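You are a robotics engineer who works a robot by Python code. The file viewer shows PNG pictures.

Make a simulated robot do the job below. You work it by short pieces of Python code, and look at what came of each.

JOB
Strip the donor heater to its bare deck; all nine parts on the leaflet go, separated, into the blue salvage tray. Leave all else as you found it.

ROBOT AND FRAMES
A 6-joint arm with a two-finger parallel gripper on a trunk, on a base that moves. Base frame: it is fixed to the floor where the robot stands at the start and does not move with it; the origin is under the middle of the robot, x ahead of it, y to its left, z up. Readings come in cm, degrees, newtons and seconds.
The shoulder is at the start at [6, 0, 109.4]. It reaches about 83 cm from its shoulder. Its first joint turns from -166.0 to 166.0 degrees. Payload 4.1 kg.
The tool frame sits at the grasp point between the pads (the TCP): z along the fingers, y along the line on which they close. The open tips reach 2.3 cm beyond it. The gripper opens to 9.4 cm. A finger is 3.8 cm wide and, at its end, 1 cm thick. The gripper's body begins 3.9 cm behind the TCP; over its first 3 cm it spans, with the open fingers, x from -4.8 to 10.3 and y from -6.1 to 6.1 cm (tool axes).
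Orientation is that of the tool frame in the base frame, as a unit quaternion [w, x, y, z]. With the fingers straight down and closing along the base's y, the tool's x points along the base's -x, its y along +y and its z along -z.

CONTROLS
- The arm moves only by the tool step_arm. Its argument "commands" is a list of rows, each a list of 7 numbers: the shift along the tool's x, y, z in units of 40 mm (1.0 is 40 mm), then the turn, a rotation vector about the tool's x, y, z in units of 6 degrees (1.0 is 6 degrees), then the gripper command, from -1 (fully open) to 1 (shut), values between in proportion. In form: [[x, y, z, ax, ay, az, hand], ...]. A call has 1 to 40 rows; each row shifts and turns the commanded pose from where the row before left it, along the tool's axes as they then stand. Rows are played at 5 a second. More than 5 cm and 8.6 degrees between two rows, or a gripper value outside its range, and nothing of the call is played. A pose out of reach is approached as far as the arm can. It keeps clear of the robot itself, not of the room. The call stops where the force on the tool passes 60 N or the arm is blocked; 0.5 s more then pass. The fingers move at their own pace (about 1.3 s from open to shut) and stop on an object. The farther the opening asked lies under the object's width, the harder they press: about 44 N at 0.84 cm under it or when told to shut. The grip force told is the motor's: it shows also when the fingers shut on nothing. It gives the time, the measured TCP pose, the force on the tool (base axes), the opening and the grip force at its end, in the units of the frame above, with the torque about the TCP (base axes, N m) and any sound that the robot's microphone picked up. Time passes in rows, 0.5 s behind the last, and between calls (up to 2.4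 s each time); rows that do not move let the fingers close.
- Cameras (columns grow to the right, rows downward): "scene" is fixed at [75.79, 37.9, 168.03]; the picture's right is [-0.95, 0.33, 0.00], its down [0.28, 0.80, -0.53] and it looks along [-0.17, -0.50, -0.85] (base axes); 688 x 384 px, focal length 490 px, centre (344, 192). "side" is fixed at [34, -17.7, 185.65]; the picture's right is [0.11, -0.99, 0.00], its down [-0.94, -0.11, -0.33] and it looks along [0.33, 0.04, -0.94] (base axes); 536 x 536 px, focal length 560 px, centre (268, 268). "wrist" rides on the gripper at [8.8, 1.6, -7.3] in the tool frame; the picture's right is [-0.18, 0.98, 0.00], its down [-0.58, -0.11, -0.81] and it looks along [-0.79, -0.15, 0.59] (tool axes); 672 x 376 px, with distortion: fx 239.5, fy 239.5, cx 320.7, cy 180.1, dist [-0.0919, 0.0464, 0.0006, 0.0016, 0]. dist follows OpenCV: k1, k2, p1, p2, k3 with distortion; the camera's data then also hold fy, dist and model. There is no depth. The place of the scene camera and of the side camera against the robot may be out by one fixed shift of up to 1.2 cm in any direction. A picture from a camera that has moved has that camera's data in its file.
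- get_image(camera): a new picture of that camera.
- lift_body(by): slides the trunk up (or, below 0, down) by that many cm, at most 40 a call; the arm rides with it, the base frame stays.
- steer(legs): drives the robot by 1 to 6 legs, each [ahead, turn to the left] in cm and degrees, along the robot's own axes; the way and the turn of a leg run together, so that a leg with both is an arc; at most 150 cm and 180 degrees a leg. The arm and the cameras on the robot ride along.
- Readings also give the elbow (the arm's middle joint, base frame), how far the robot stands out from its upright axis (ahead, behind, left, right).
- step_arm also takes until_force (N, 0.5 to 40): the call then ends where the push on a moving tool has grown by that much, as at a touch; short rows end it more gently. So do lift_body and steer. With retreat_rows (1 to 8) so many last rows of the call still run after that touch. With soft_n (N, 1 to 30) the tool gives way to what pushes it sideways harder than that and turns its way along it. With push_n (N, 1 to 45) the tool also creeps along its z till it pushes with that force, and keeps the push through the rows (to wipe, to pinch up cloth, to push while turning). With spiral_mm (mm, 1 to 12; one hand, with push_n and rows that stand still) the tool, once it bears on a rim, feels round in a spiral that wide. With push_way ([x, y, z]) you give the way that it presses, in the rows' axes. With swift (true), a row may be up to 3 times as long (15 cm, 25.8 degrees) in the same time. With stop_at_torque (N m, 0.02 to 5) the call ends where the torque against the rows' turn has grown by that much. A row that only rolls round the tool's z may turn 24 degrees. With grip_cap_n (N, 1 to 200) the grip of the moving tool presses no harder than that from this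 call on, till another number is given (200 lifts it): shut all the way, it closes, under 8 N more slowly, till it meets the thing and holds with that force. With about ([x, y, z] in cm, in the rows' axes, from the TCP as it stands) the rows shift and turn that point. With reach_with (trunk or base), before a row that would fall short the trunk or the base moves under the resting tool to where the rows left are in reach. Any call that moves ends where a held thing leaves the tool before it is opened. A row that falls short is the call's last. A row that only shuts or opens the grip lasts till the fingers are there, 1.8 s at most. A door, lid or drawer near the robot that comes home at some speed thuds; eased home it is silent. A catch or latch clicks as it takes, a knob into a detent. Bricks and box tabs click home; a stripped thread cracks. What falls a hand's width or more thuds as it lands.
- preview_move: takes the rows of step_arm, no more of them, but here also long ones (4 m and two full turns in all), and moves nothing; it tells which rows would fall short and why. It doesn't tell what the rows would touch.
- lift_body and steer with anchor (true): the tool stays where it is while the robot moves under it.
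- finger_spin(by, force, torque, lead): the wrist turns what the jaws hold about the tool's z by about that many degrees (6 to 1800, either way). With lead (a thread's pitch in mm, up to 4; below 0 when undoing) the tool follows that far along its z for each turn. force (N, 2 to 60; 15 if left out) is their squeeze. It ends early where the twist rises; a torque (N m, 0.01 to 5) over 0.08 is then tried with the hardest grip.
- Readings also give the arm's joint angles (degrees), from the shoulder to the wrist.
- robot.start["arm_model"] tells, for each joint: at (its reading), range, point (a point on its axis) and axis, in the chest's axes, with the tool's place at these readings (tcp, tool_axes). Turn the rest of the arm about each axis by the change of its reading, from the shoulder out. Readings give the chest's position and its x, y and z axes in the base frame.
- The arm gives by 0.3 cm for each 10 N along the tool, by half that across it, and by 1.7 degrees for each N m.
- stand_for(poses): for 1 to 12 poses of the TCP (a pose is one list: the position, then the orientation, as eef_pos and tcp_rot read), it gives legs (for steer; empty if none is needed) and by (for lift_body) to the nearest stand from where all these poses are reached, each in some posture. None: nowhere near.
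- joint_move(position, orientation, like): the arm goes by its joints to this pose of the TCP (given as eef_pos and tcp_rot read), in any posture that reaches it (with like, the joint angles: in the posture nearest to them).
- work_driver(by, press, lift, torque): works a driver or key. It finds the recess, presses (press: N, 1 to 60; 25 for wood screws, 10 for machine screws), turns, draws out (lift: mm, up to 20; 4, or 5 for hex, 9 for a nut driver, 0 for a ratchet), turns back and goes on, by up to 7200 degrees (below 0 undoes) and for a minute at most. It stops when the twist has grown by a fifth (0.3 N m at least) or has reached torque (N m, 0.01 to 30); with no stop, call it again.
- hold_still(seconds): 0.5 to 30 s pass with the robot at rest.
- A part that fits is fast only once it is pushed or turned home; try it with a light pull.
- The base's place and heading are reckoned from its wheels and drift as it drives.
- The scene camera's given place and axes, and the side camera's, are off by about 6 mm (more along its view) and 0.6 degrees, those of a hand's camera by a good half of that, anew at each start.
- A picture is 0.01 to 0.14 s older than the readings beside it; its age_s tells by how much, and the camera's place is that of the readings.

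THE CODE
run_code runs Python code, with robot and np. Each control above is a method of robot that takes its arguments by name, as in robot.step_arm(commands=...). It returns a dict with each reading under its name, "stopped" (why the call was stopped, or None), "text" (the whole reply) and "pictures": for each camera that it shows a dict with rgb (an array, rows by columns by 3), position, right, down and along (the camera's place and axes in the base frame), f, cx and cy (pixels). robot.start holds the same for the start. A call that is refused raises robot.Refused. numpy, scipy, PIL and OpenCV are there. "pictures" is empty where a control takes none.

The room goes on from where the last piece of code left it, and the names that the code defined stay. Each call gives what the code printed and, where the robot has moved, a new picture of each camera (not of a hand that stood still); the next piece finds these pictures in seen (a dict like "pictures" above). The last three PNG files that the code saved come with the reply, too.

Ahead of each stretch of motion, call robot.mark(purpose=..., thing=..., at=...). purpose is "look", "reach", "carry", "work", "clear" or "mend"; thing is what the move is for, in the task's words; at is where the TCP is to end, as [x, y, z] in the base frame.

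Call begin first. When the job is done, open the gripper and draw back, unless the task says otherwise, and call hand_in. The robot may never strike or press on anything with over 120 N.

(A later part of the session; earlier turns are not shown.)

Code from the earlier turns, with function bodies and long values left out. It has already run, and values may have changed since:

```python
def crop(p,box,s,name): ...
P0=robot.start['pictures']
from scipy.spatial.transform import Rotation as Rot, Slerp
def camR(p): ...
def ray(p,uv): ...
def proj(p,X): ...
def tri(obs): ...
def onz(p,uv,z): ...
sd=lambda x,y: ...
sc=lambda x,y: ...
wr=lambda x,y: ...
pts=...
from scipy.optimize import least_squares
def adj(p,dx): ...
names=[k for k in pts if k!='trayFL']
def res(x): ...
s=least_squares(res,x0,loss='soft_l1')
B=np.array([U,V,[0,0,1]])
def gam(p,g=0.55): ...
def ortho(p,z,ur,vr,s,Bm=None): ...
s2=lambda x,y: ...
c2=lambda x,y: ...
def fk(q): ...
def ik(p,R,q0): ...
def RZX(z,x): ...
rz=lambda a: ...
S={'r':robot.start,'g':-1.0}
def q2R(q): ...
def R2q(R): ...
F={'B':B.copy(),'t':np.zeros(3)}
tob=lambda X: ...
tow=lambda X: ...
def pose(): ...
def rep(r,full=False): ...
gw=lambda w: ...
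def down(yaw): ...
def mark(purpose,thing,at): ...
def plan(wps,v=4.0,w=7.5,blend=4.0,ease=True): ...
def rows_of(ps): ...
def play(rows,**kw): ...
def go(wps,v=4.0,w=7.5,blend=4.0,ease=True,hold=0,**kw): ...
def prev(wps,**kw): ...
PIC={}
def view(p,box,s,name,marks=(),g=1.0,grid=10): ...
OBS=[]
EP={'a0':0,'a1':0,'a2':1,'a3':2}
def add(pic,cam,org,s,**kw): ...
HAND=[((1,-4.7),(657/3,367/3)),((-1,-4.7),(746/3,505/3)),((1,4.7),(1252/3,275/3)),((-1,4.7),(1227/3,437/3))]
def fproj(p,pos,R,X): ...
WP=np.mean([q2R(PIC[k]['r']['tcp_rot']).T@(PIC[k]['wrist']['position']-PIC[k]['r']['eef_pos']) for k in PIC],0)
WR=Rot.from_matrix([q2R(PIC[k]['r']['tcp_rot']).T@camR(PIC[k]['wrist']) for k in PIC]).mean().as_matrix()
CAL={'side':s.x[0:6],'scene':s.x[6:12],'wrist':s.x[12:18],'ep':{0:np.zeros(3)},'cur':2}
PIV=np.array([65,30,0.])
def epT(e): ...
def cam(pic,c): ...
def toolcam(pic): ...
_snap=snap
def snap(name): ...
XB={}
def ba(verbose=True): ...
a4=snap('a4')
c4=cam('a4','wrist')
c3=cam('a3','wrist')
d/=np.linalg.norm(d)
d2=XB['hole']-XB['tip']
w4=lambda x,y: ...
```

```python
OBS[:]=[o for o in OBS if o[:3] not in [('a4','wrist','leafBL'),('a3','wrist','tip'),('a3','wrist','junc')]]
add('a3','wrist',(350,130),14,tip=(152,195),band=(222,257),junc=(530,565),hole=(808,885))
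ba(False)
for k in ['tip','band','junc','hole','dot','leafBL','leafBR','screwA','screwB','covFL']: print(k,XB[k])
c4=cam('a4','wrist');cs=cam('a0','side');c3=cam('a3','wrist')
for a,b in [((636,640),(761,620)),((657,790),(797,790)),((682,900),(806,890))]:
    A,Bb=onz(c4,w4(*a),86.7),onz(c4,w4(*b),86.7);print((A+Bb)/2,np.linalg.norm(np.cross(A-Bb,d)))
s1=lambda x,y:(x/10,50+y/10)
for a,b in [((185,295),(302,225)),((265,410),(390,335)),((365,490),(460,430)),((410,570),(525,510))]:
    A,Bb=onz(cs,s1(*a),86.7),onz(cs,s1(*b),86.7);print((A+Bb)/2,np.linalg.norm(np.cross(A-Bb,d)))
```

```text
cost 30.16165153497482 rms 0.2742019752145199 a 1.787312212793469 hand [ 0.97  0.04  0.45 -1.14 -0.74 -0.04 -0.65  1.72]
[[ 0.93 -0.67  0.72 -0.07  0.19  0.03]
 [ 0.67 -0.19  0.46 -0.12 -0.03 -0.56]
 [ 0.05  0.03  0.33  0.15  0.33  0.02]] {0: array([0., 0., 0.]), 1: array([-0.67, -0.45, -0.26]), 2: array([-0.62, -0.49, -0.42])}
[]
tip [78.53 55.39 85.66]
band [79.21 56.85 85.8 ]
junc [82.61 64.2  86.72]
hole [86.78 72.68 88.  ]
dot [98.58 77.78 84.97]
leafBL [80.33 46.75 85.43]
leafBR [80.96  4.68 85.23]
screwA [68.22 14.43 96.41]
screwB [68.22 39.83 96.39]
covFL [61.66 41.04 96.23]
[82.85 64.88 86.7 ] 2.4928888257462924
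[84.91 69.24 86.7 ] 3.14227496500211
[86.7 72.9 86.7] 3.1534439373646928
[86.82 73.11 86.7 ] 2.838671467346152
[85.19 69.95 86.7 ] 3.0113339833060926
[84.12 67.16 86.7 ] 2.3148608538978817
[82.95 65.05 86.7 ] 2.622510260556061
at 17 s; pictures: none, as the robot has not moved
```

```python
G0=np.array([85.0,69.3,87.9]);YD=245.0
mark('reach','screwdriver',G0)
go([(G0+[0,0,5],down(YD),5.5),(G0+[0,0,1.5],)],v=3)
go([(G0,)],v=0.8,until_force=5)
a5=snap('a5')
view(a5['wrist'],(200,0,460,230),5,'a.png',g=0.7)
```

```text
t 19.3 tcp(b) [84.92 69.31 89.4 ] z [-0.0, -0.003, -1.0] yaw 245.3 F [-0.09 -0.35  0.  ] T [-0.03 -0.01 -0.01] w 5.49 gf 0.1 stop None q [74.9, 69.2, 0.0, 44.0, -0.1, 66.9, -50.2] []
  >> ["joints allow a turn about the tool's z of: [220.0, -120.0]"]
t 20.4 tcp(b) [85.04 69.26 88.  ] z [-0.001, -0.001, -1.0] yaw 245.3 F [-0.16 -0.16  0.6 ] T [ 0.01 -0.02 -0.02] w 5.49 gf 0.1 stop None q [74.9, 71.3, 0.0, 42.7, -0.1, 66.1, -50.2] []
  >> ["joints allow a turn about the tool's z of: [220.0, -120.0]"]
at 20 s; pictures: scene, wrist, side, a.png
```

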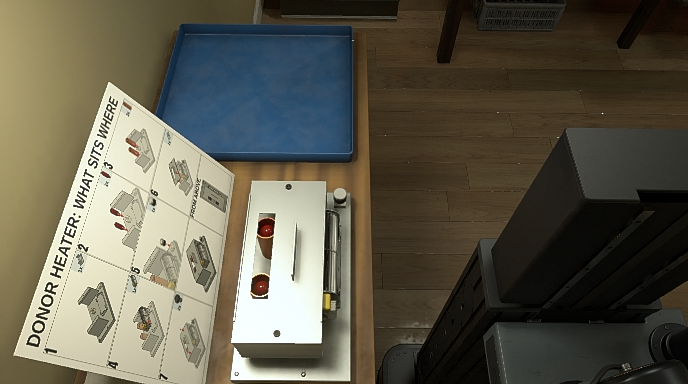

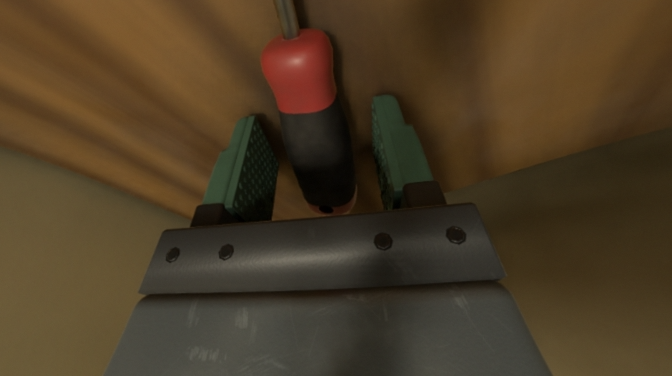

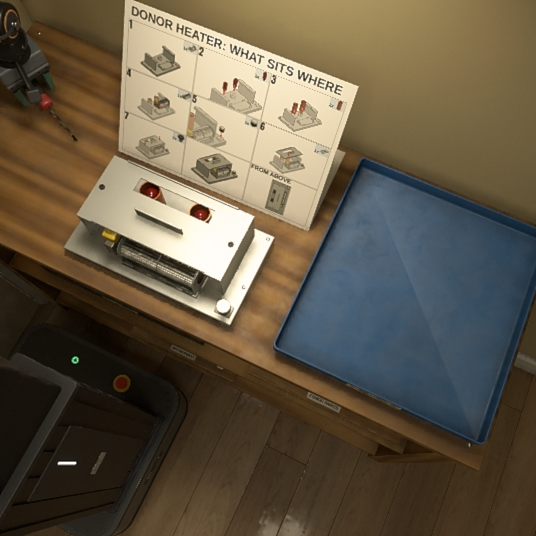

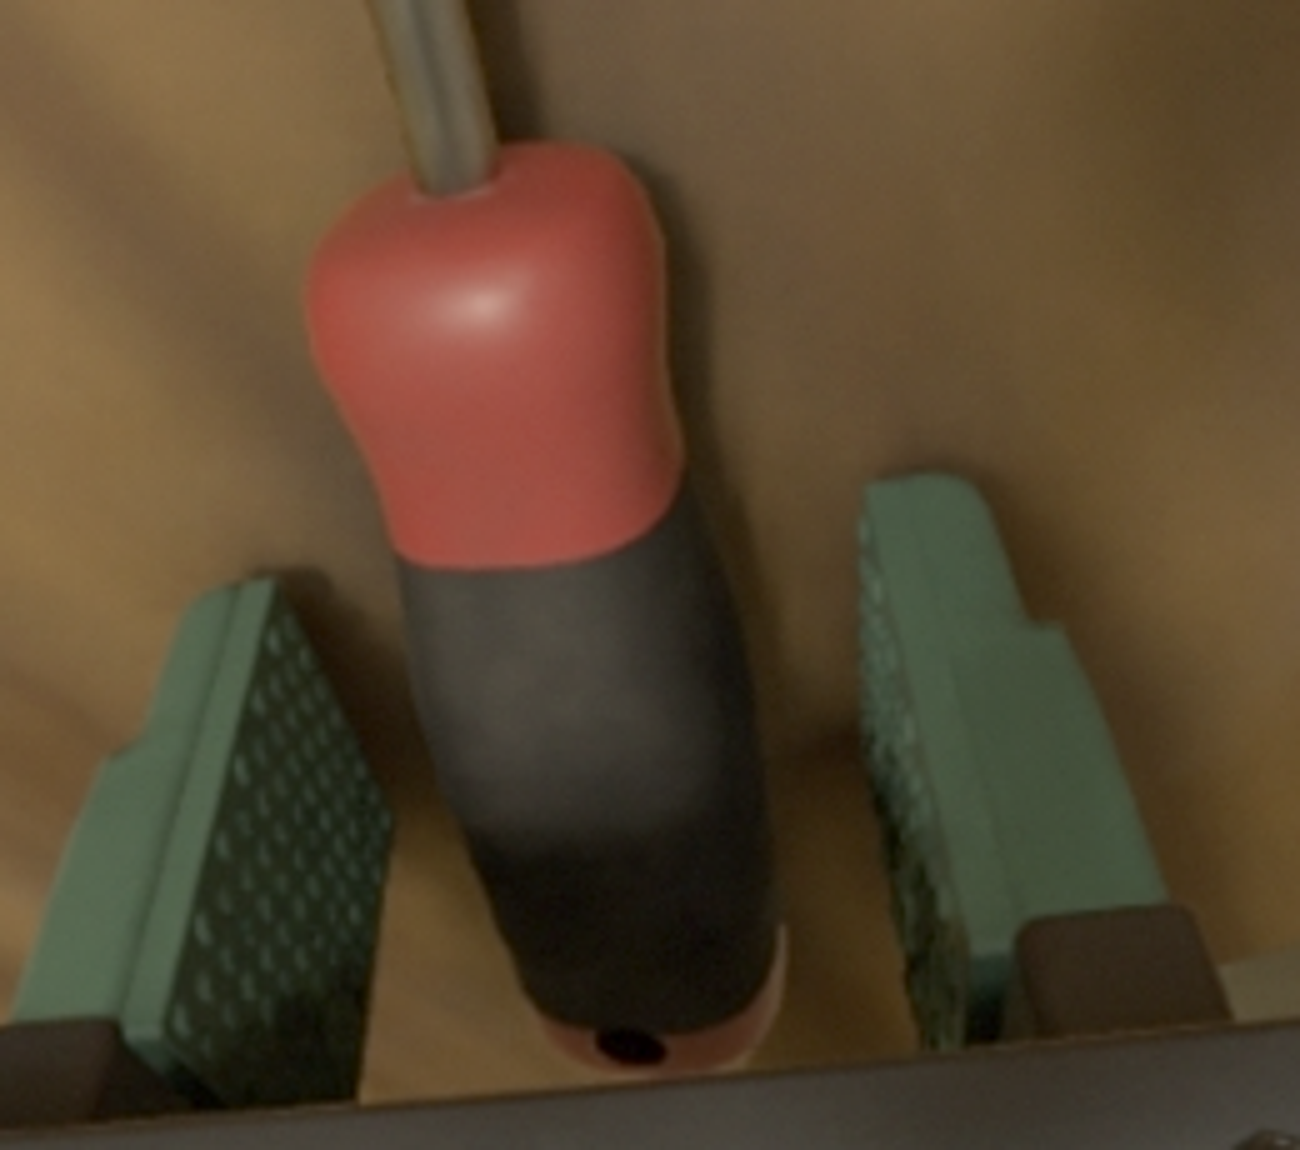

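```python
add('a5','wrist',(200,0),5,junc=(455,165),hole=(631,1046))
ba(False)
p,R=pose()
for k in ['tip','band','junc','hole']: print(k,XB[k],R.T@(XB[k]-p))
def grip(w,n=1,**kw): return play([[0,0,0,0,0,0,gw(w)]]*n,**kw)
mark('reach','screwdriver',G0)
grip(0,3)
a6=snap('a6')
view(a6['wrist'],(200,0,460,230),5,'a.png',g=0.7)
```

```text
cost 32.03257807590151 rms 0.28062344351336693 a 1.7856056955113118 hand [ 1.01  0.07  0.44 -1.08 -0.71 -0.06 -0.61  1.71]
[[ 0.96 -0.7   0.69 -0.11  0.18  0.04]
 [ 0.64 -0.22  0.42 -0.16 -0.   -0.58]
 [ 0.04  0.05  0.34  0.24  0.35  0.04]] {0: array([0., 0., 0.]), 1: array([-0.67, -0.45, -0.27]), 2: array([-0.63, -0.48, -0.42])}
[]
tip [78.52 55.4  85.6 ] [15.32  0.11  2.43]
band [79.2  56.87 85.72] [13.7   0.11  2.3 ]
junc [82.78 64.59 86.19] [5.19 0.08 1.82]
hole [86.82 72.69 87.94] [-3.85 -0.2   0.06]
t 21.8 tcp(b) [85.05 69.27 88.  ] z [-0.0, -0.003, -1.0] yaw 245.3 F [ 0.13 -0.06  0.8 ] T [-0.01  0.01 -0.01] w 3.25 gf 44.0 stop None q [74.9, 71.4, 0.0, 42.5, -0.1, 66.2, -50.2] []
  >> ['mean force: [0.07, -0.05, 0.08]', "joints allow a turn about the tool's z of: [220.0, -120.0]"]
at 22 s; pictures: scene, wrist, side, a.png
```

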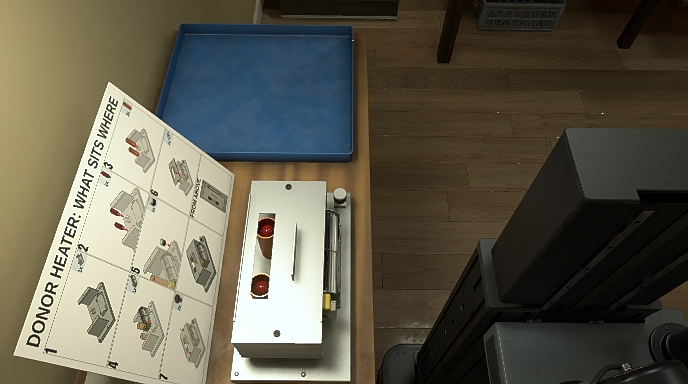

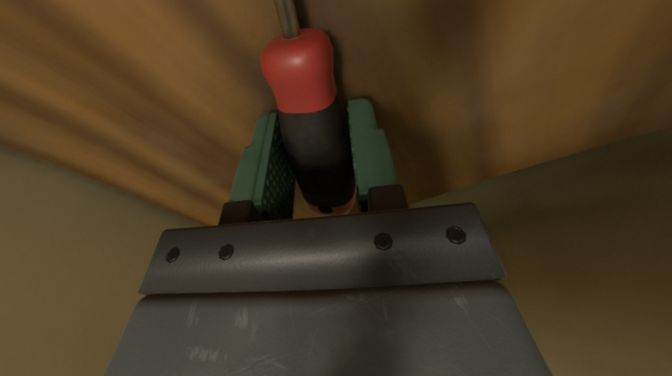

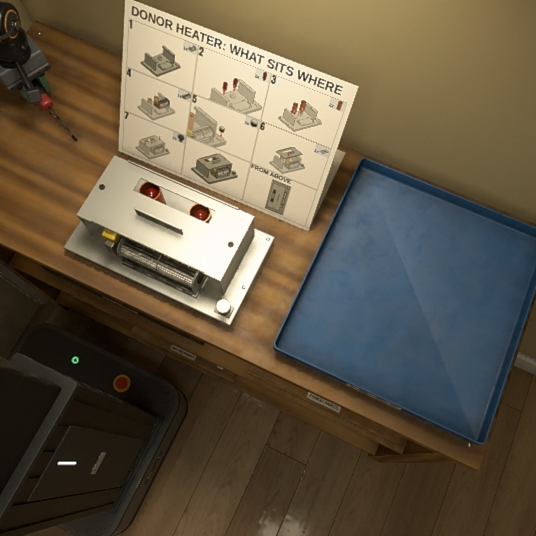

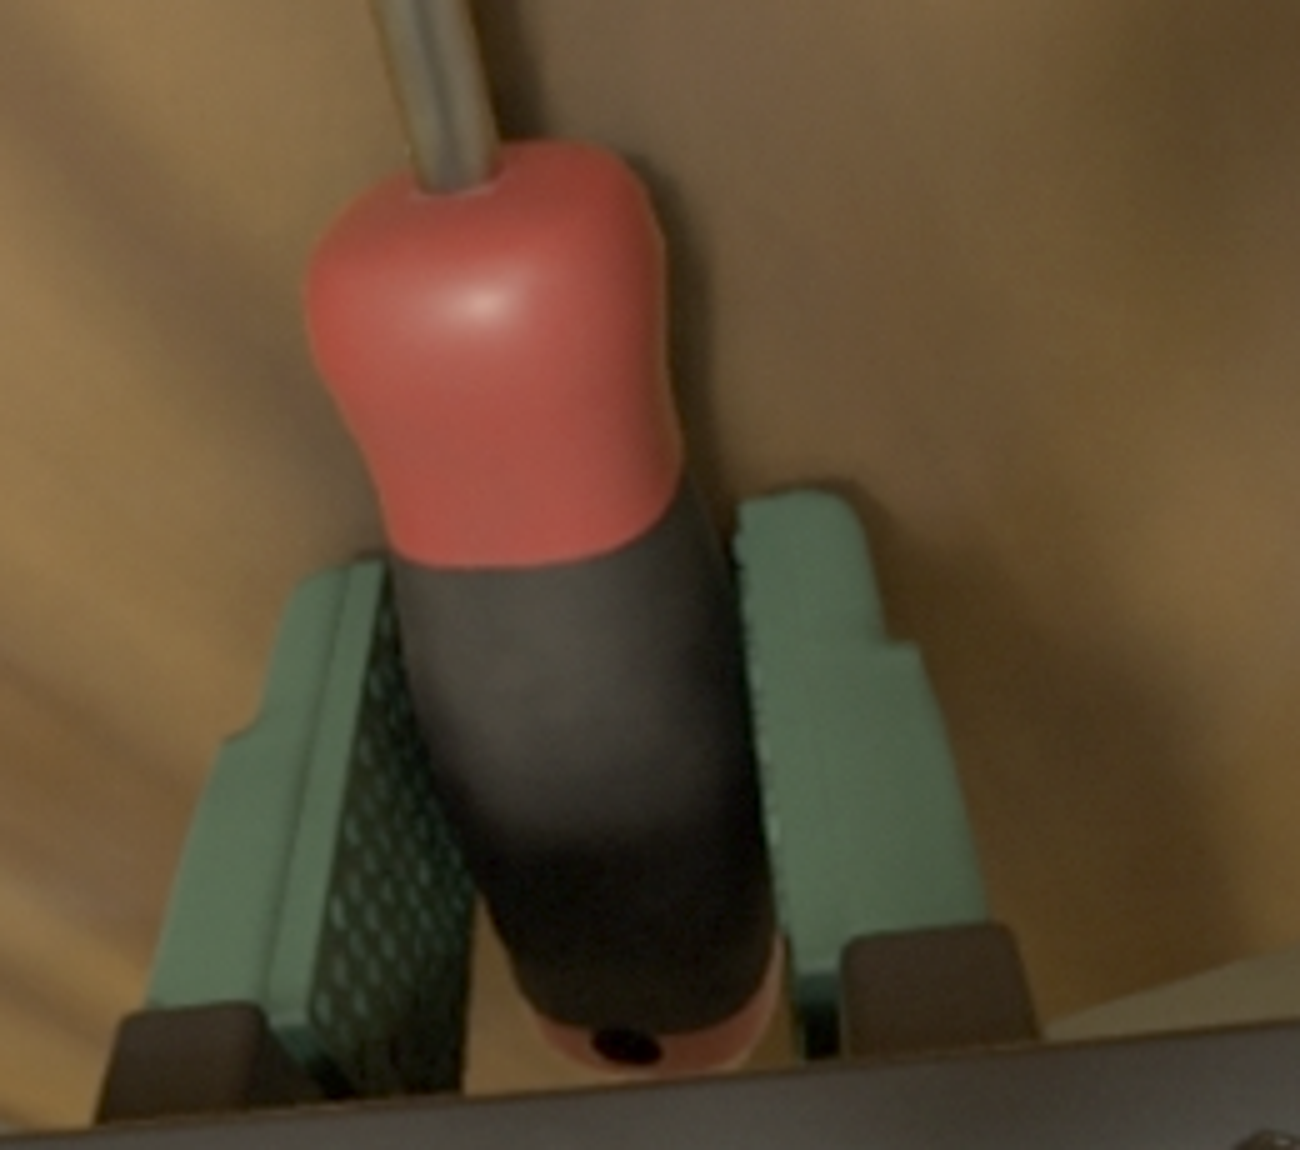

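```python
GRASP0=pose()
tc=toolcam('a5');A0=np.array([0,0,1.5]);Ad=np.array([1,0,0.0603]);Ad/=np.linalg.norm(Ad)
def near_axis(c,uv,A0,Ad):
    o,d=ray(c,uv);n=np.cross(Ad,d);n/=np.linalg.norm(n)
    t=np.linalg.solve(np.array([Ad,-d,n]).T,o-A0);return np.array([t[0],t[2]])
for xy in [(306,290),(335,385),(385,520),(405,630),(420,720),(445,795),(480,880),(520,980),(545,1030),(665,250),(667,370),(690,485),(735,600),(760,720),(775,830),(780,920)]:
    print(xy,near_axis(tc,w4(*xy),A0,Ad))
C1=np.array([64.3,41.2,99.3])
mark('carry','screwdriver',C1)
go([(G0+[0,0,4],),((78,62,101.5),down(247)),((66,45,102),down(268)),(C1+[0,0,1.5],down(270))],blend=5,hold=3)
a7=snap('a7')
T=[];Fo=[]
for i in range(6):
    r=robot.get_image(camera='wrist');T.append(r.get('wrist_torque'));Fo.append(r.get('force'))
print(r['text'],T,Fo)
```

```text
(306, 290) [4.81 1.25]
(335, 385) [4.1  1.29]
(385, 520) [2.91 1.27]
(405, 630) [1.86 1.44]
(420, 720) [0.9 1.6]
(445, 795) [-0.08  1.64]
(480, 880) [-1.39  1.63]
(520, 980) [-3.24  1.63]
(545, 1030) [-4.38  1.57]
(665, 250) [ 4.45 -1.33]
(667, 370) [ 3.54 -1.22]
(690, 485) [ 2.52 -1.26]
(735, 600) [ 1.32 -1.52]
(760, 720) [-0.14 -1.62]
(775, 830) [-1.75 -1.65]
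(780, 920) [-3.34 -1.59]
t 25.1 tcp(b) [ 64.12  41.13 100.57] z [-0.004, 0.005, -1.0] yaw 269.8 F [-0.09 -0.03 -0.6 ] T [ 0.01 -0.01 -0.02] w 3.25 gf 44.4 stop None q [106.6, 19.6, 0.0, 111.5, 0.3, 49.2, -106.8] []
  >> ['mean force: [-0.3, -0.39, -0.94]', "joints allow a turn about the tool's z of: [280.0, -60.0]"]
taken [None, None, None, None, None, None] [None, None, None, None, None, None]
at 25 s; pictures: scene, wrist, side
```

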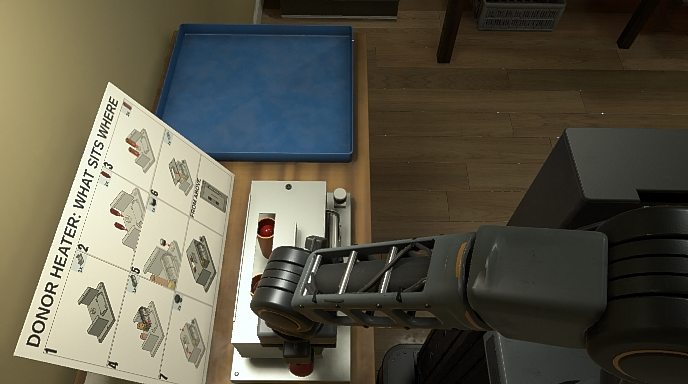

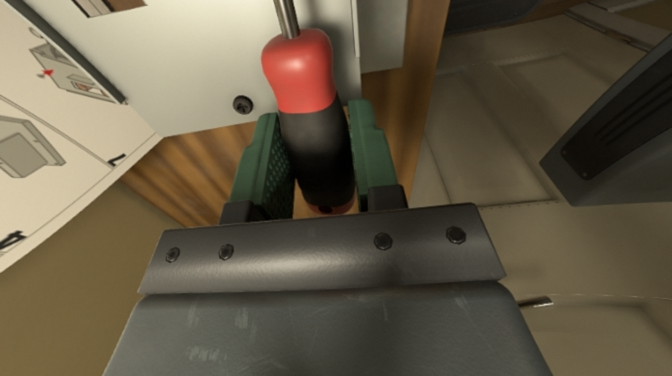

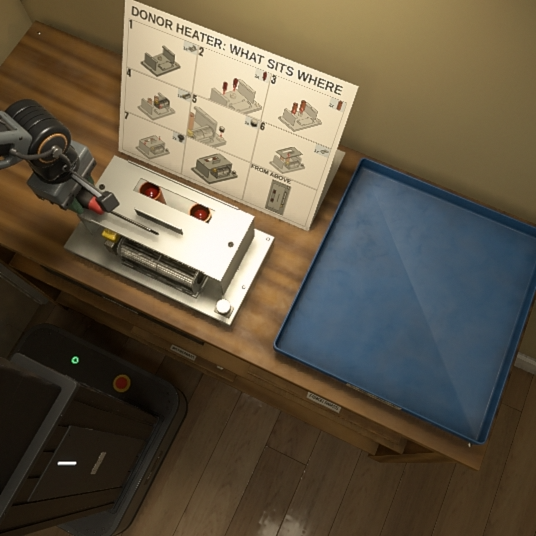

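```python
mark('carry','screwdriver',C1)
go([((64.2,41.2,98.8),down(270))],v=0.15,ease=False,until_force=2.5)
a8=snap('a8')
view(a8['wrist'],(60,0,400,230),4,'a.png',[proj(cam('a8','wrist'),XB[k]) for k in ['screwB','covBL','covFL','slotFL','slotBL']],g=0.8)
view(a8['side'],(60,170,180,260),10,'b.png',g=0.8)
```

```text
t 27.8 tcp(b) [64.4  41.3  99.32] z [0.006, 0.005, -1.0] yaw 270.0 F [-0.35  1.36 -0.5 ] T [-0.04  0.01  0.  ] w 3.25 gf 43.7 stop stopped in row 11: the force on the tool changed by as much as was asked; the commanded pose now lies on the row's line, as far along as the tool got q [106.3, 21.0, 0.0, 111.8, 0.5, 47.0, -106.6] []
  >> ["joints allow a turn about the tool's z of: [280.0, -60.0]", "stopped in row 11: the force on the tool changed by as much as was asked; the commanded pose now lies on the row's line, as far along as the tool got"]
at 28 s; pictures: scene, wrist, side, a.png, b.png
```

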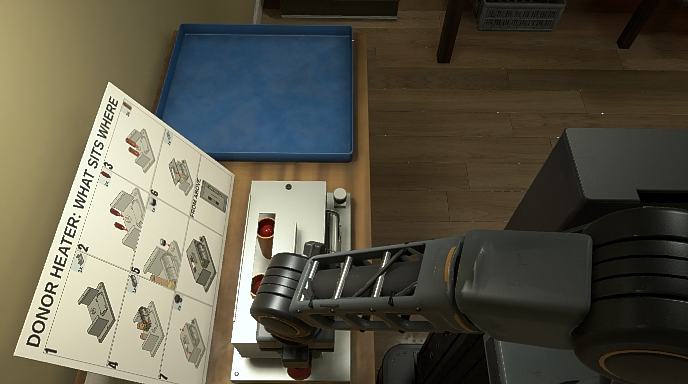

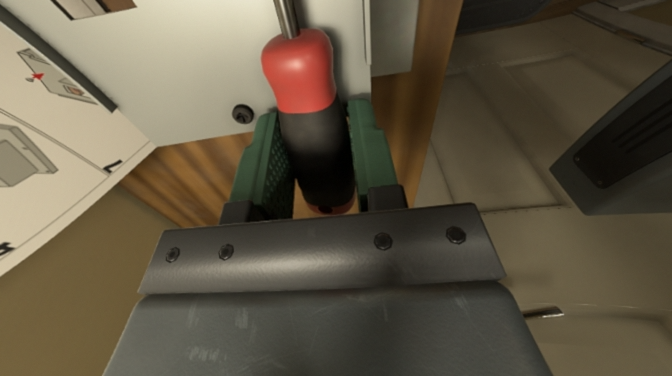

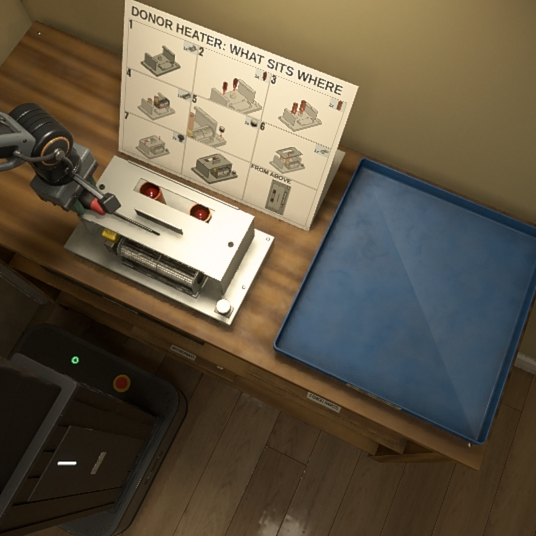

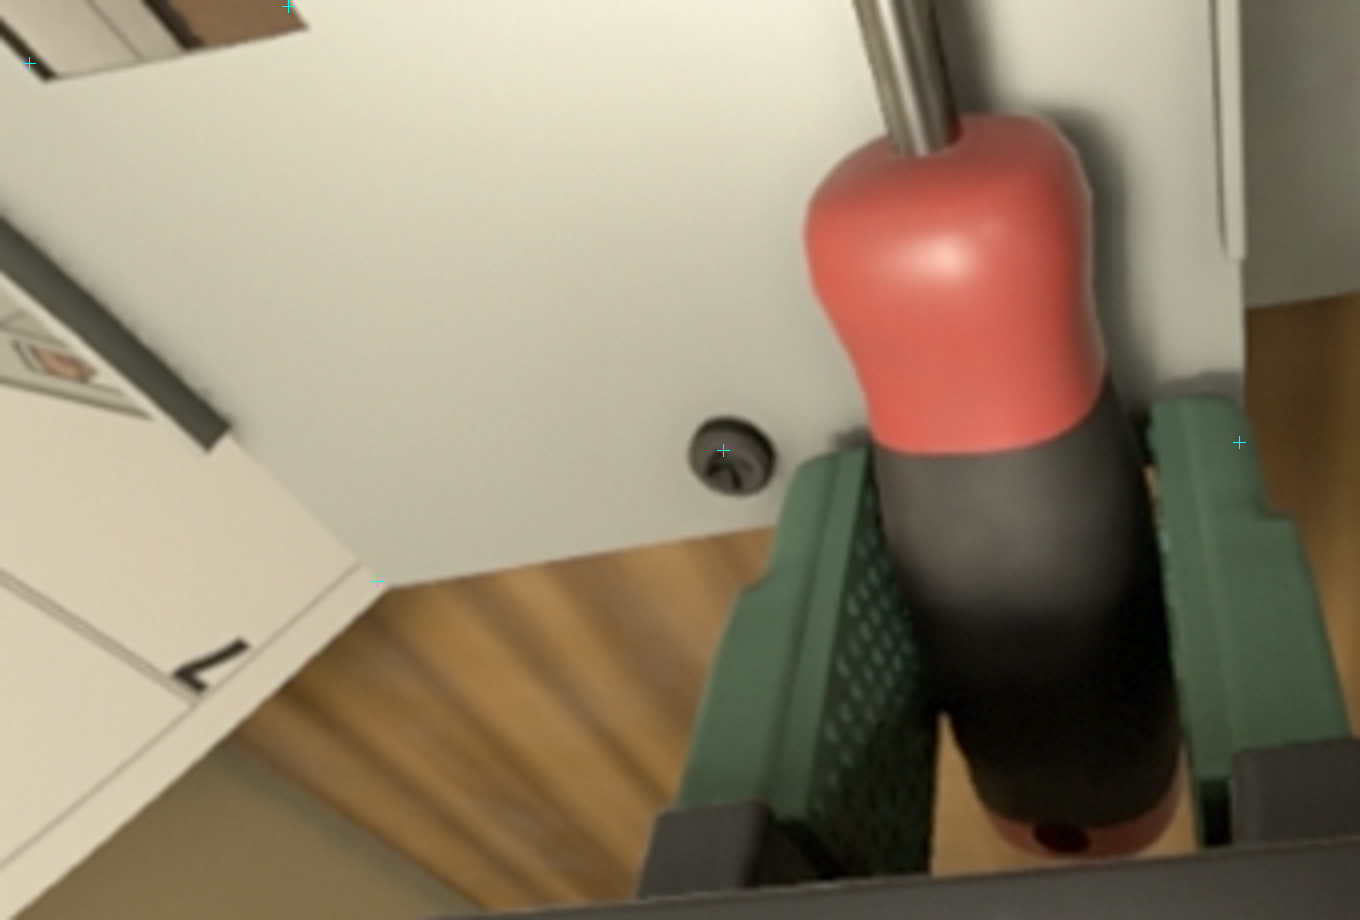

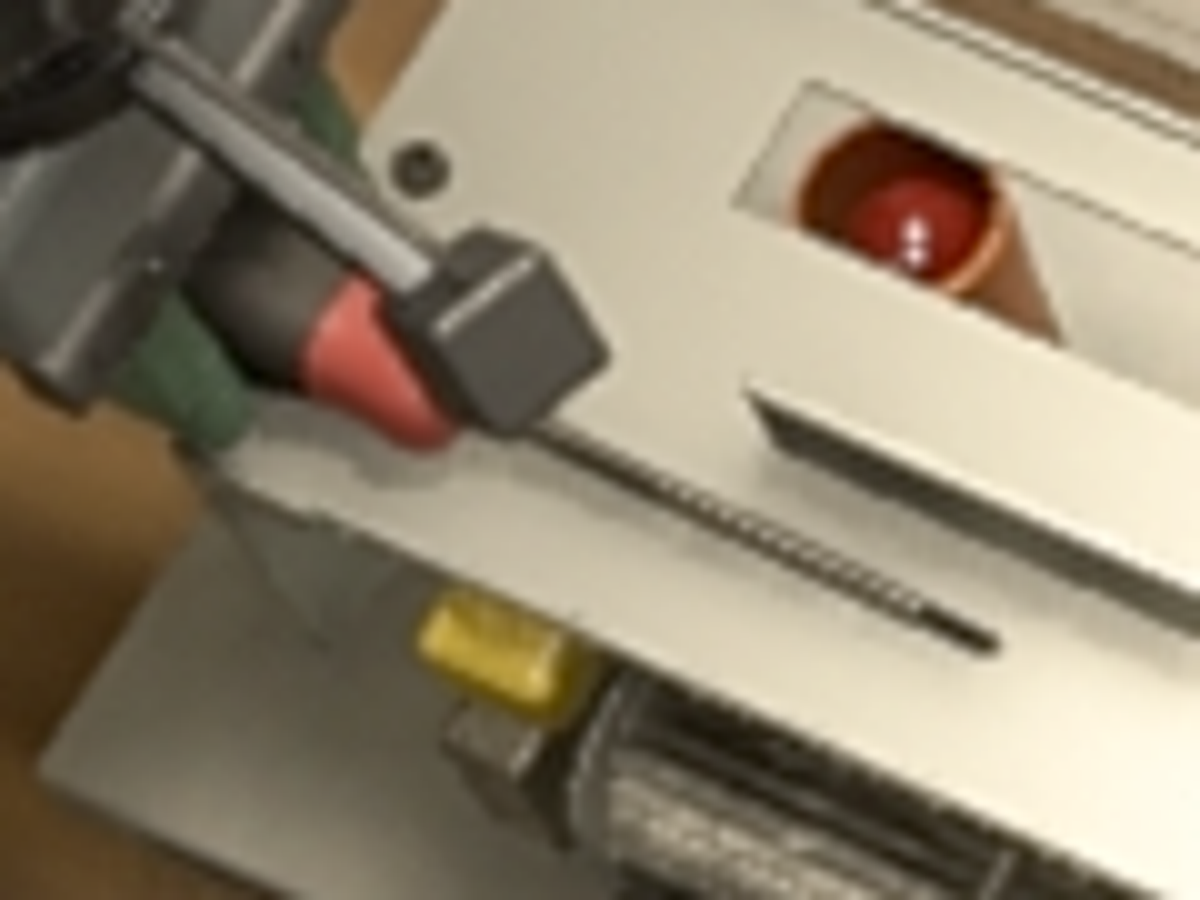

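```python
SET0=pose()
mark('clear','screwdriver',SET0[0])
grip(4.5,1)
a9=snap('a9')
add('a8','wrist',(60,0),4,screwB=(732,458),slotFL=(309,29),slotBL=(45,83),covBL=(385,589))
ba(False)
view(a9['scene'],(270,340,330,384),16,'a.png',g=0.8)
view(a9['side'],(60,170,180,260),10,'b.png',g=0.8)
print(onz(cam('a0','side'),s1(213,203),87.3),onz(cam('a0','side'),(60+99.8,170+64.7),96.9))
```

```text
t 28.6 tcp(b) [64.35 41.42 99.48] z [0.006, 0.005, -1.0] yaw 270.0 F [-0.32  0.63 -0.1 ] T [ 0.01 -0.01  0.03] w 4.44 gf 0.2 stop None q [106.3, 21.0, 0.0, 111.9, 0.5, 46.9, -106.7] []
  >> ['mean force: [0.05, 0.07, -0.01]', "joints allow a turn about the tool's z of: [280.0, -60.0]"]
cost 34.86382745956301 rms 0.2842275439229727 a 1.8154704095151109 hand [ 0.95  0.23  0.65 -0.72 -2.6   0.12 -2.12  2.13]
[[ 0.72 -0.55  0.73 -0.06  0.25  0.1 ]
 [ 0.76 -0.24  0.54 -0.13  0.01 -0.54]
 [ 0.08  0.04  0.21  0.18  0.34  0.11]] {0: array([0., 0., 0.]), 1: array([-0.67, -0.46, -0.25]), 2: array([-0.61, -0.54, -0.38])}
[]
[87.4  73.98 87.3 ] [64.33 26.08 96.9 ]
at 29 s; pictures: scene, wrist, side, a.png, b.png
```

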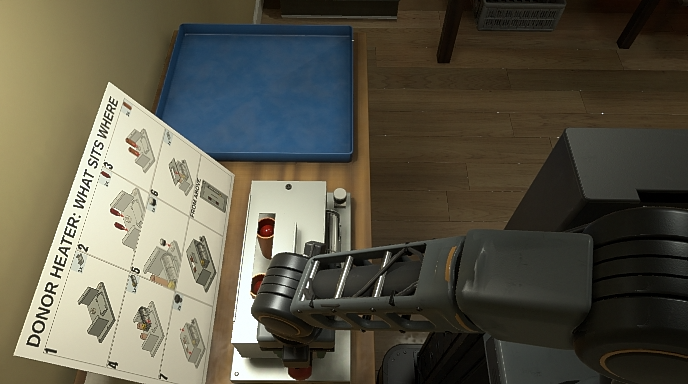

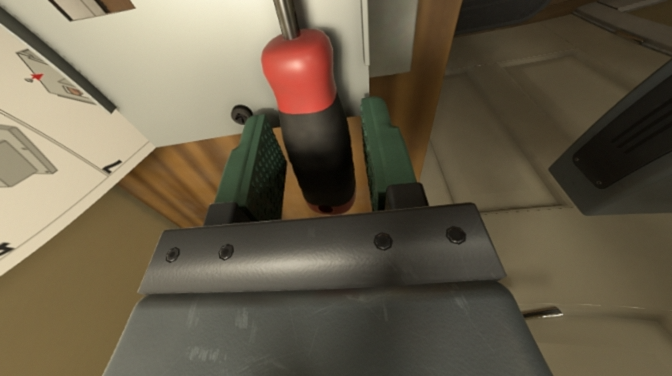

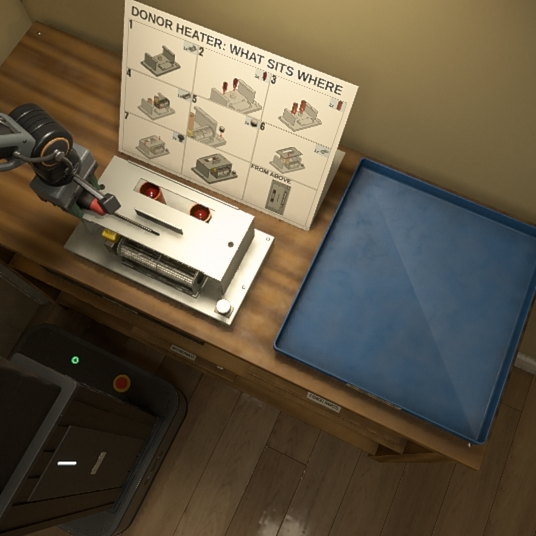

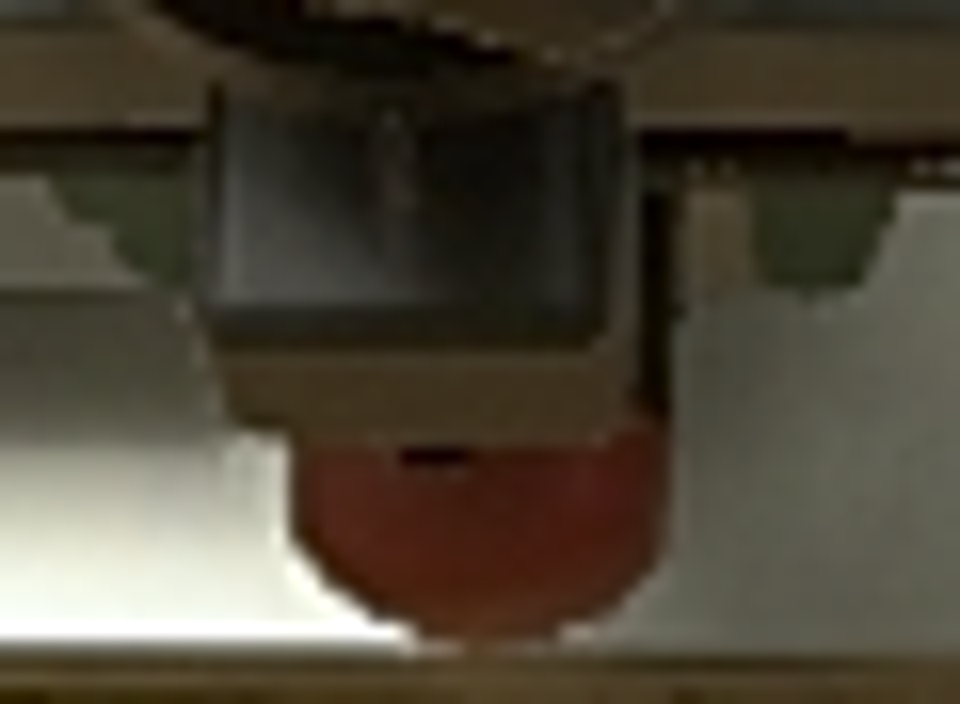

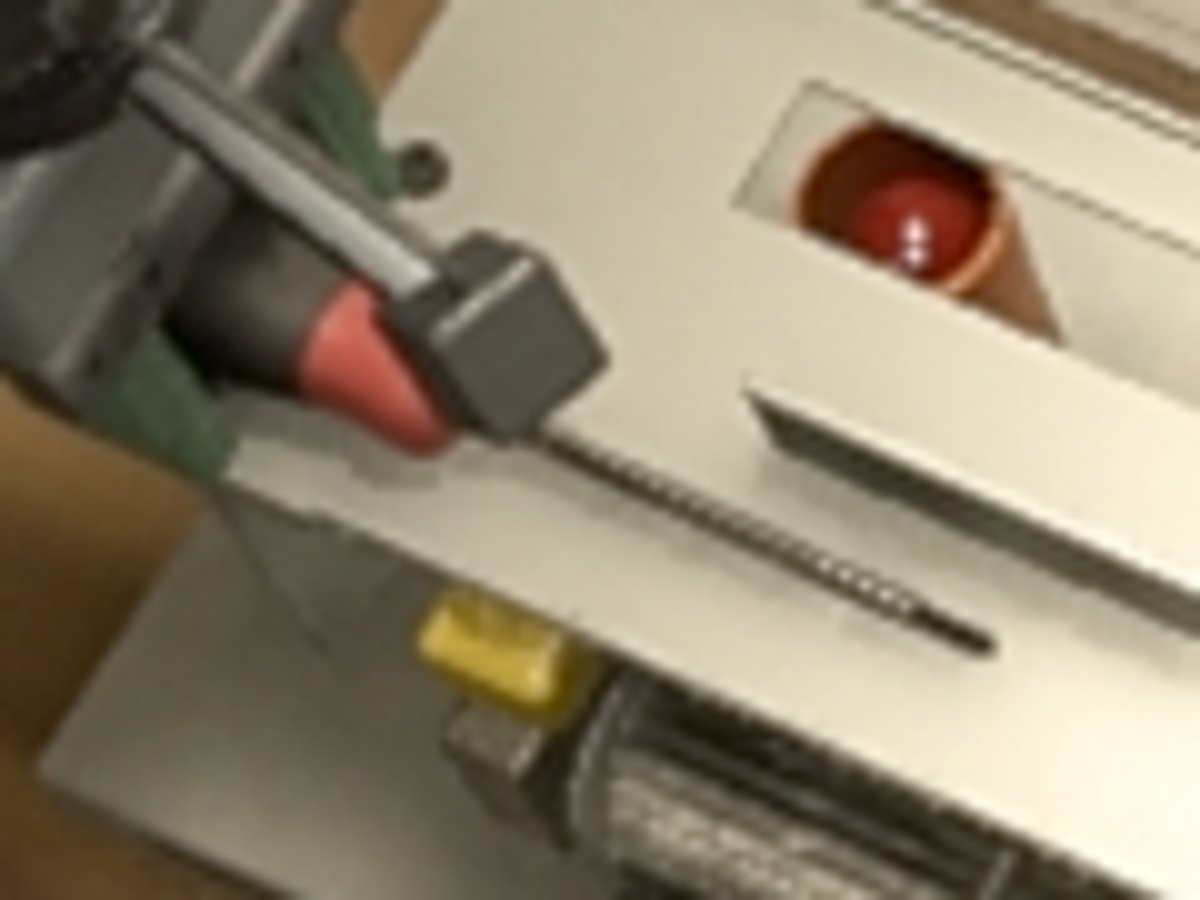

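```python
print('butt',onz(cam('a0','scene'),(300,380.3),97.9), XB['covFL'],XB['covBL'])
def pitch(th):
    t=np.radians(th);return RZX((0,-np.sin(t),-np.cos(t)),(0,-np.cos(t),np.sin(t)))
H1=np.array([64.35,43.75,98.0])
wps=[((64.35,42.9,98.95),pitch(43),5.2),(H1,pitch(86.5))]
prev(wps,w=5)
mark('reach','screwdriver',H1)
go(wps,w=5)
b1=snap('b1')
tc=toolcam('b1')
view(b1['wrist'],(200,0,460,230),5,'a.png',[proj(tc,(0,0,z)) for z in (7.6,12,16,17.6)],g=0.8)
view(b1['side'],(50,170,170,260),10,'b.png',g=0.8)
view(b1['scene'],(260,245,350,384),8,'c.png',g=0.8)
```

```text
butt [64.23 46.48 97.9 ] [61.53 41.   96.36] [74.56 41.11 96.37]
every row is in reach
t 33.0 tcp(b) [64.35 43.83 97.74] z [0.0, -0.998, -0.058] yaw 273.4 F [ 0.1  -0.28  0.3 ] T [-0.01  0.01  0.  ] w 5.06 gf 0.0 stop None q [78.0, 45.7, 0.0, 112.1, -77.6, 91.3, -21.9] []
  >> ["joints allow a turn about the tool's z of: [190.0, -150.0]"]
at 33 s; pictures: scene, wrist, side, a.png, b.png, c.png
```

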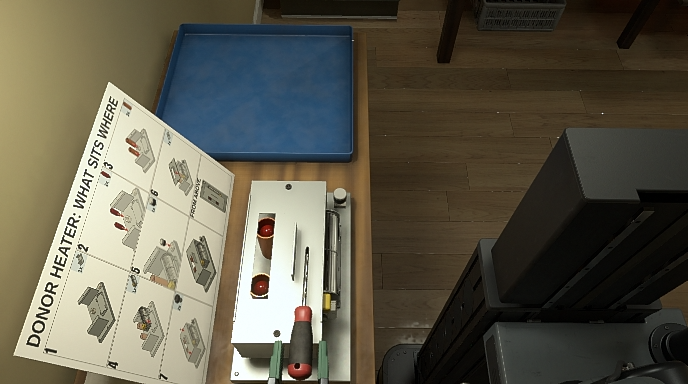

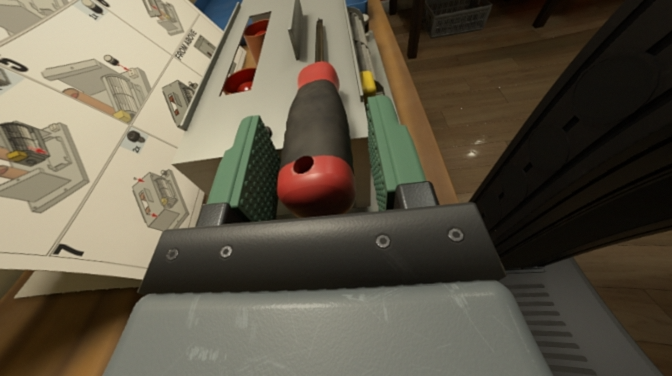

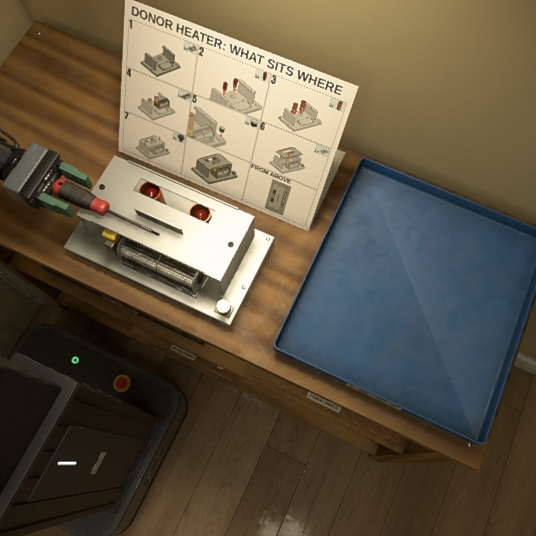

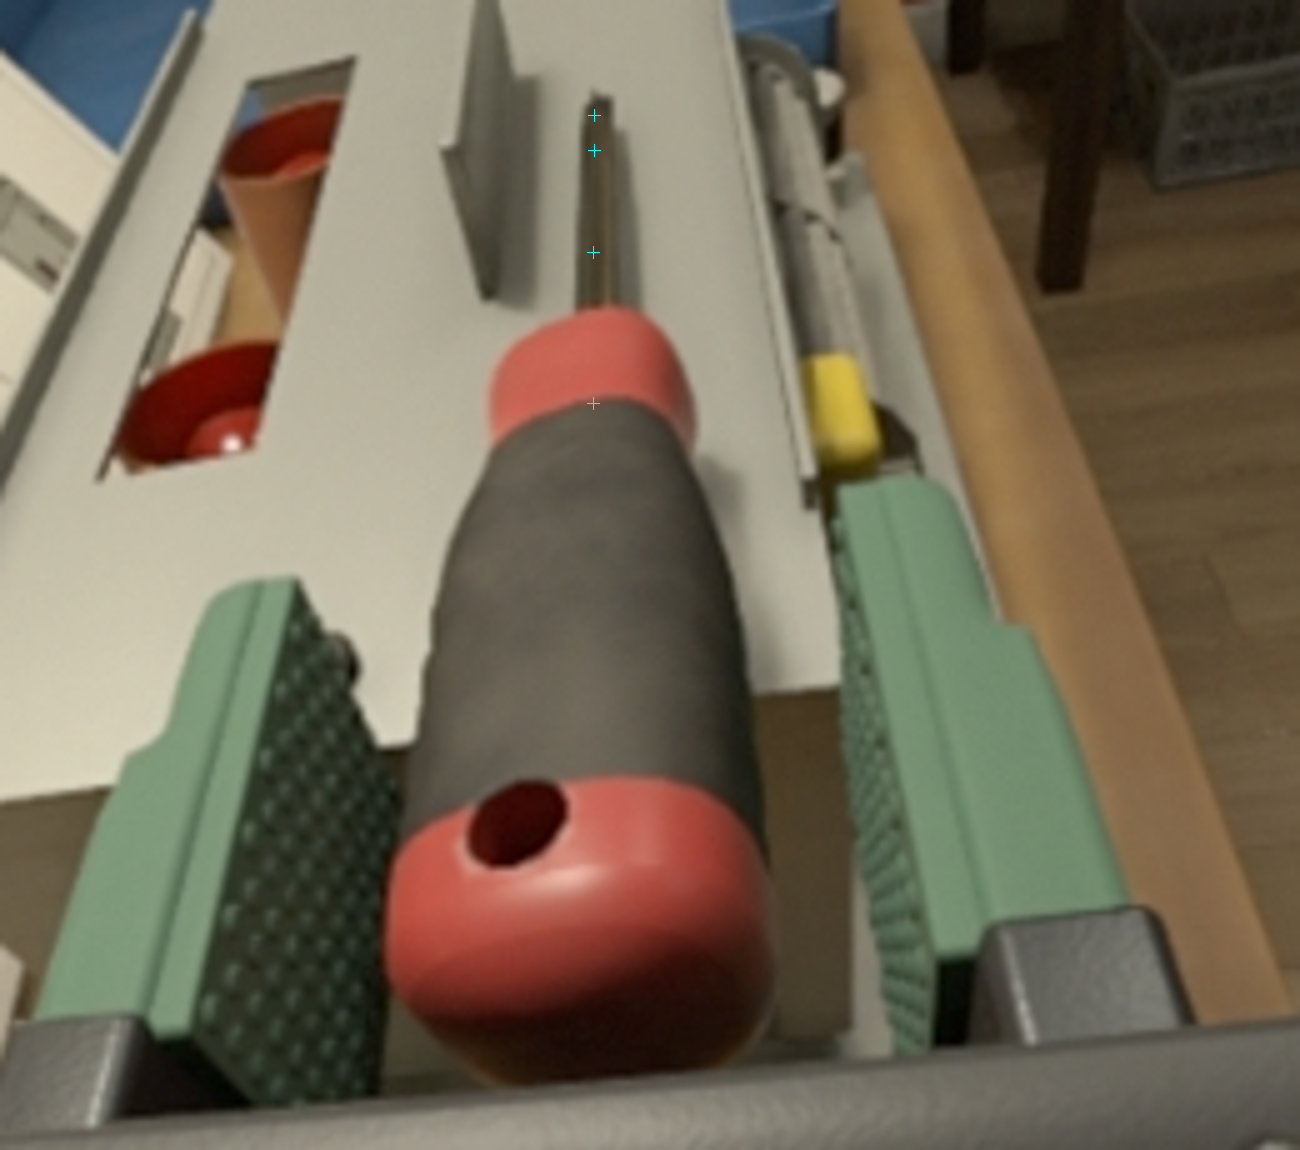

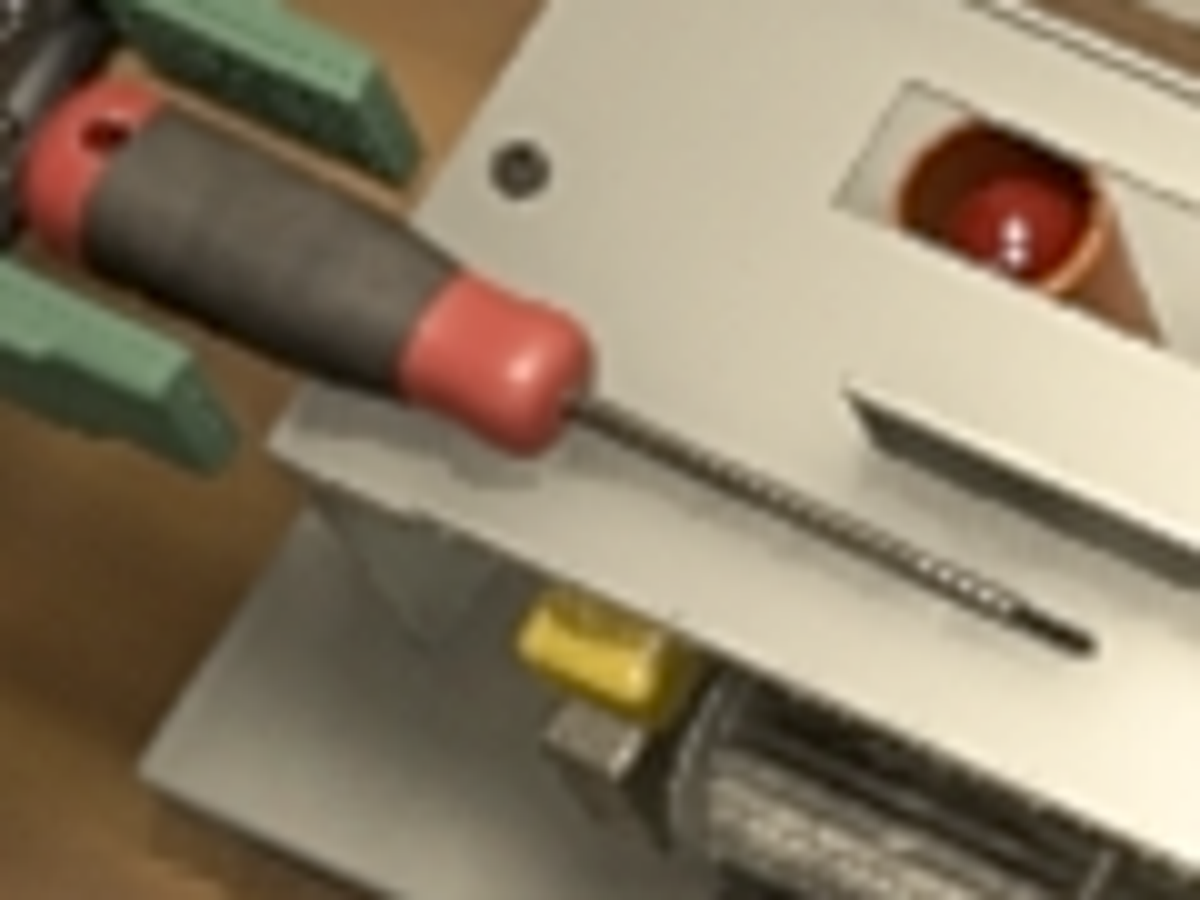

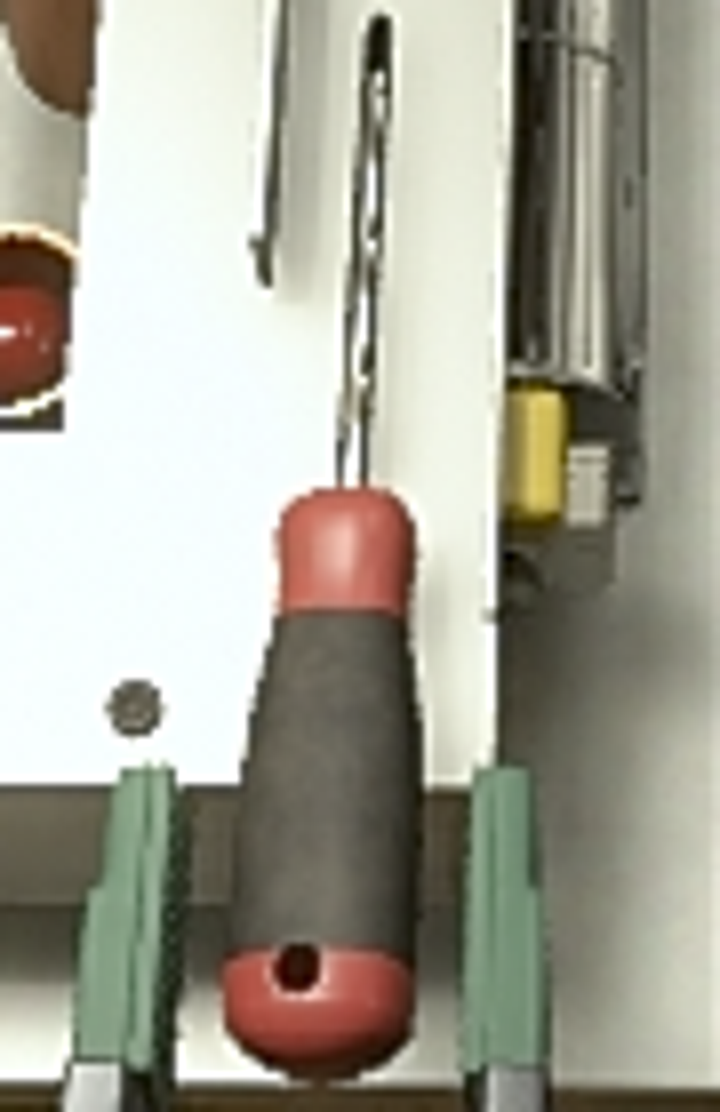

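```python
add('b1','wrist',(200,0),5,tip2=(596,92),hole2=(518,823),slotBR=(245,82),slotFR=(357,56),slotFL=(255,452),slotBL=(97,482),finL=(447,149))
add('a0','side',(50,170),10,tip2=(1099,653),hole2=(105,135))
add('a0','scene',(260,245),8,tip2=(381,13),hole2=(297,966))
ba(False)
p,R=pose();c=cam('b1','wrist');tc=toolcam('b1')
def intool(pic,X):
    c=cam(pic,'wrist');tc=toolcam(pic);return tc['position']+camR(tc)@(camR(c).T@(np.array(X)-c['position']))
for k in ['tip2','hole2','covFL','covBL','screwB']: print(k,XB[k],R.T@(XB[k]-p),intool('b1',XB[k]))
print(p)
for a,b in [((370,58),(122,769)),((165,395),(530,769))]:
    X=tri([(cam('a0','side'),(50+a[0]/10,170+a[1]/10)),(cam('a0','scene'),(260+b[0]/8,245+b[1]/8))]);print(X,R.T@(X[0]-p))
```

```text
cost 37.983899593544905 rms 0.28445649011133933 a 1.8261209393111146 hand [ 0.74  0.7   0.71 -0.06 -2.58  0.32 -2.07  2.65]
[[ 0.76 -0.58  0.77 -0.1   0.23  0.13]
 [ 0.74 -0.34  0.6  -0.2   0.03 -0.53]
 [ 0.09  0.02  0.22  0.22  0.3   0.17]] {0: array([0., 0., 0.]), 1: array([-0.67, -0.46, -0.24]), 2: array([-0.6 , -0.55, -0.34])}
[]
tip2 [64.21 25.98 96.98] [ 0.28  0.16 17.85] [ 0.29  0.11 17.93]
hole2 [64.56 44.92 99.58] [ 1.77 -0.2  -1.2 ] [ 1.79 -0.24 -1.12]
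covFL [61.51 40.98 96.33] [-1.25  2.84  2.92] [-1.24  2.8   3.  ]
covBL [74.54 41.07 96.34] [ -1.2  -10.19   2.83] [ -1.18 -10.23   2.9 ]
screwB [68.05 39.76 96.48] [-1.01 -3.7   4.13] [-0.99 -3.74  4.21]
[64.36 43.82 97.74]
(array([67.79, 41.65, 99.51]), array([0., 0.])) [ 1.9  -3.42  2.06]
(array([60.83, 41.53, 99.38]), array([0.08, 0.08])) [1.75 3.54 2.19]
at 33 s; pictures: none, as the robot has not moved
```

```python
mark('reach','screwdriver',(64.33,43.55,97.95))
g=S['g']
play([[0.23/4,0.02/4,0.27/4,0,0,0,g],[0,0,0,0,0,0,g],[0,0,0,0,0,0,1],[0,0,0,0,0,0,1]])
b2=snap('b2');BEH0=pose()
tc=toolcam('b2')
view(b2['wrist'],(200,0,460,230),5,'a.png',[proj(tc,(0,0,z)) for z in (7.6,12,16,17.6)],g=0.8)
view(b2['side'],(50,170,170,260),10,'b.png',g=0.8)
view(b2['scene'],(260,245,350,384),8,'c.png',g=0.8)
```

```text
t 34.6 tcp(b) [64.45 43.55 98.02] z [-0.001, -0.998, -0.06] yaw 273.6 F [-0.16  0.47  1.  ] T [-0.04 -0.   -0.01] w 3.26 gf 43.7 stop None q [78.4, 45.3, 0.0, 112.2, -77.9, 91.2, -22.3] []
  >> ['mean force: [-0.04, -0.12, 0.06]', "joints allow a turn about the tool's z of: [190.0, -150.0]"]
at 35 s; pictures: scene, wrist, side, a.png, b.png, c.png
```

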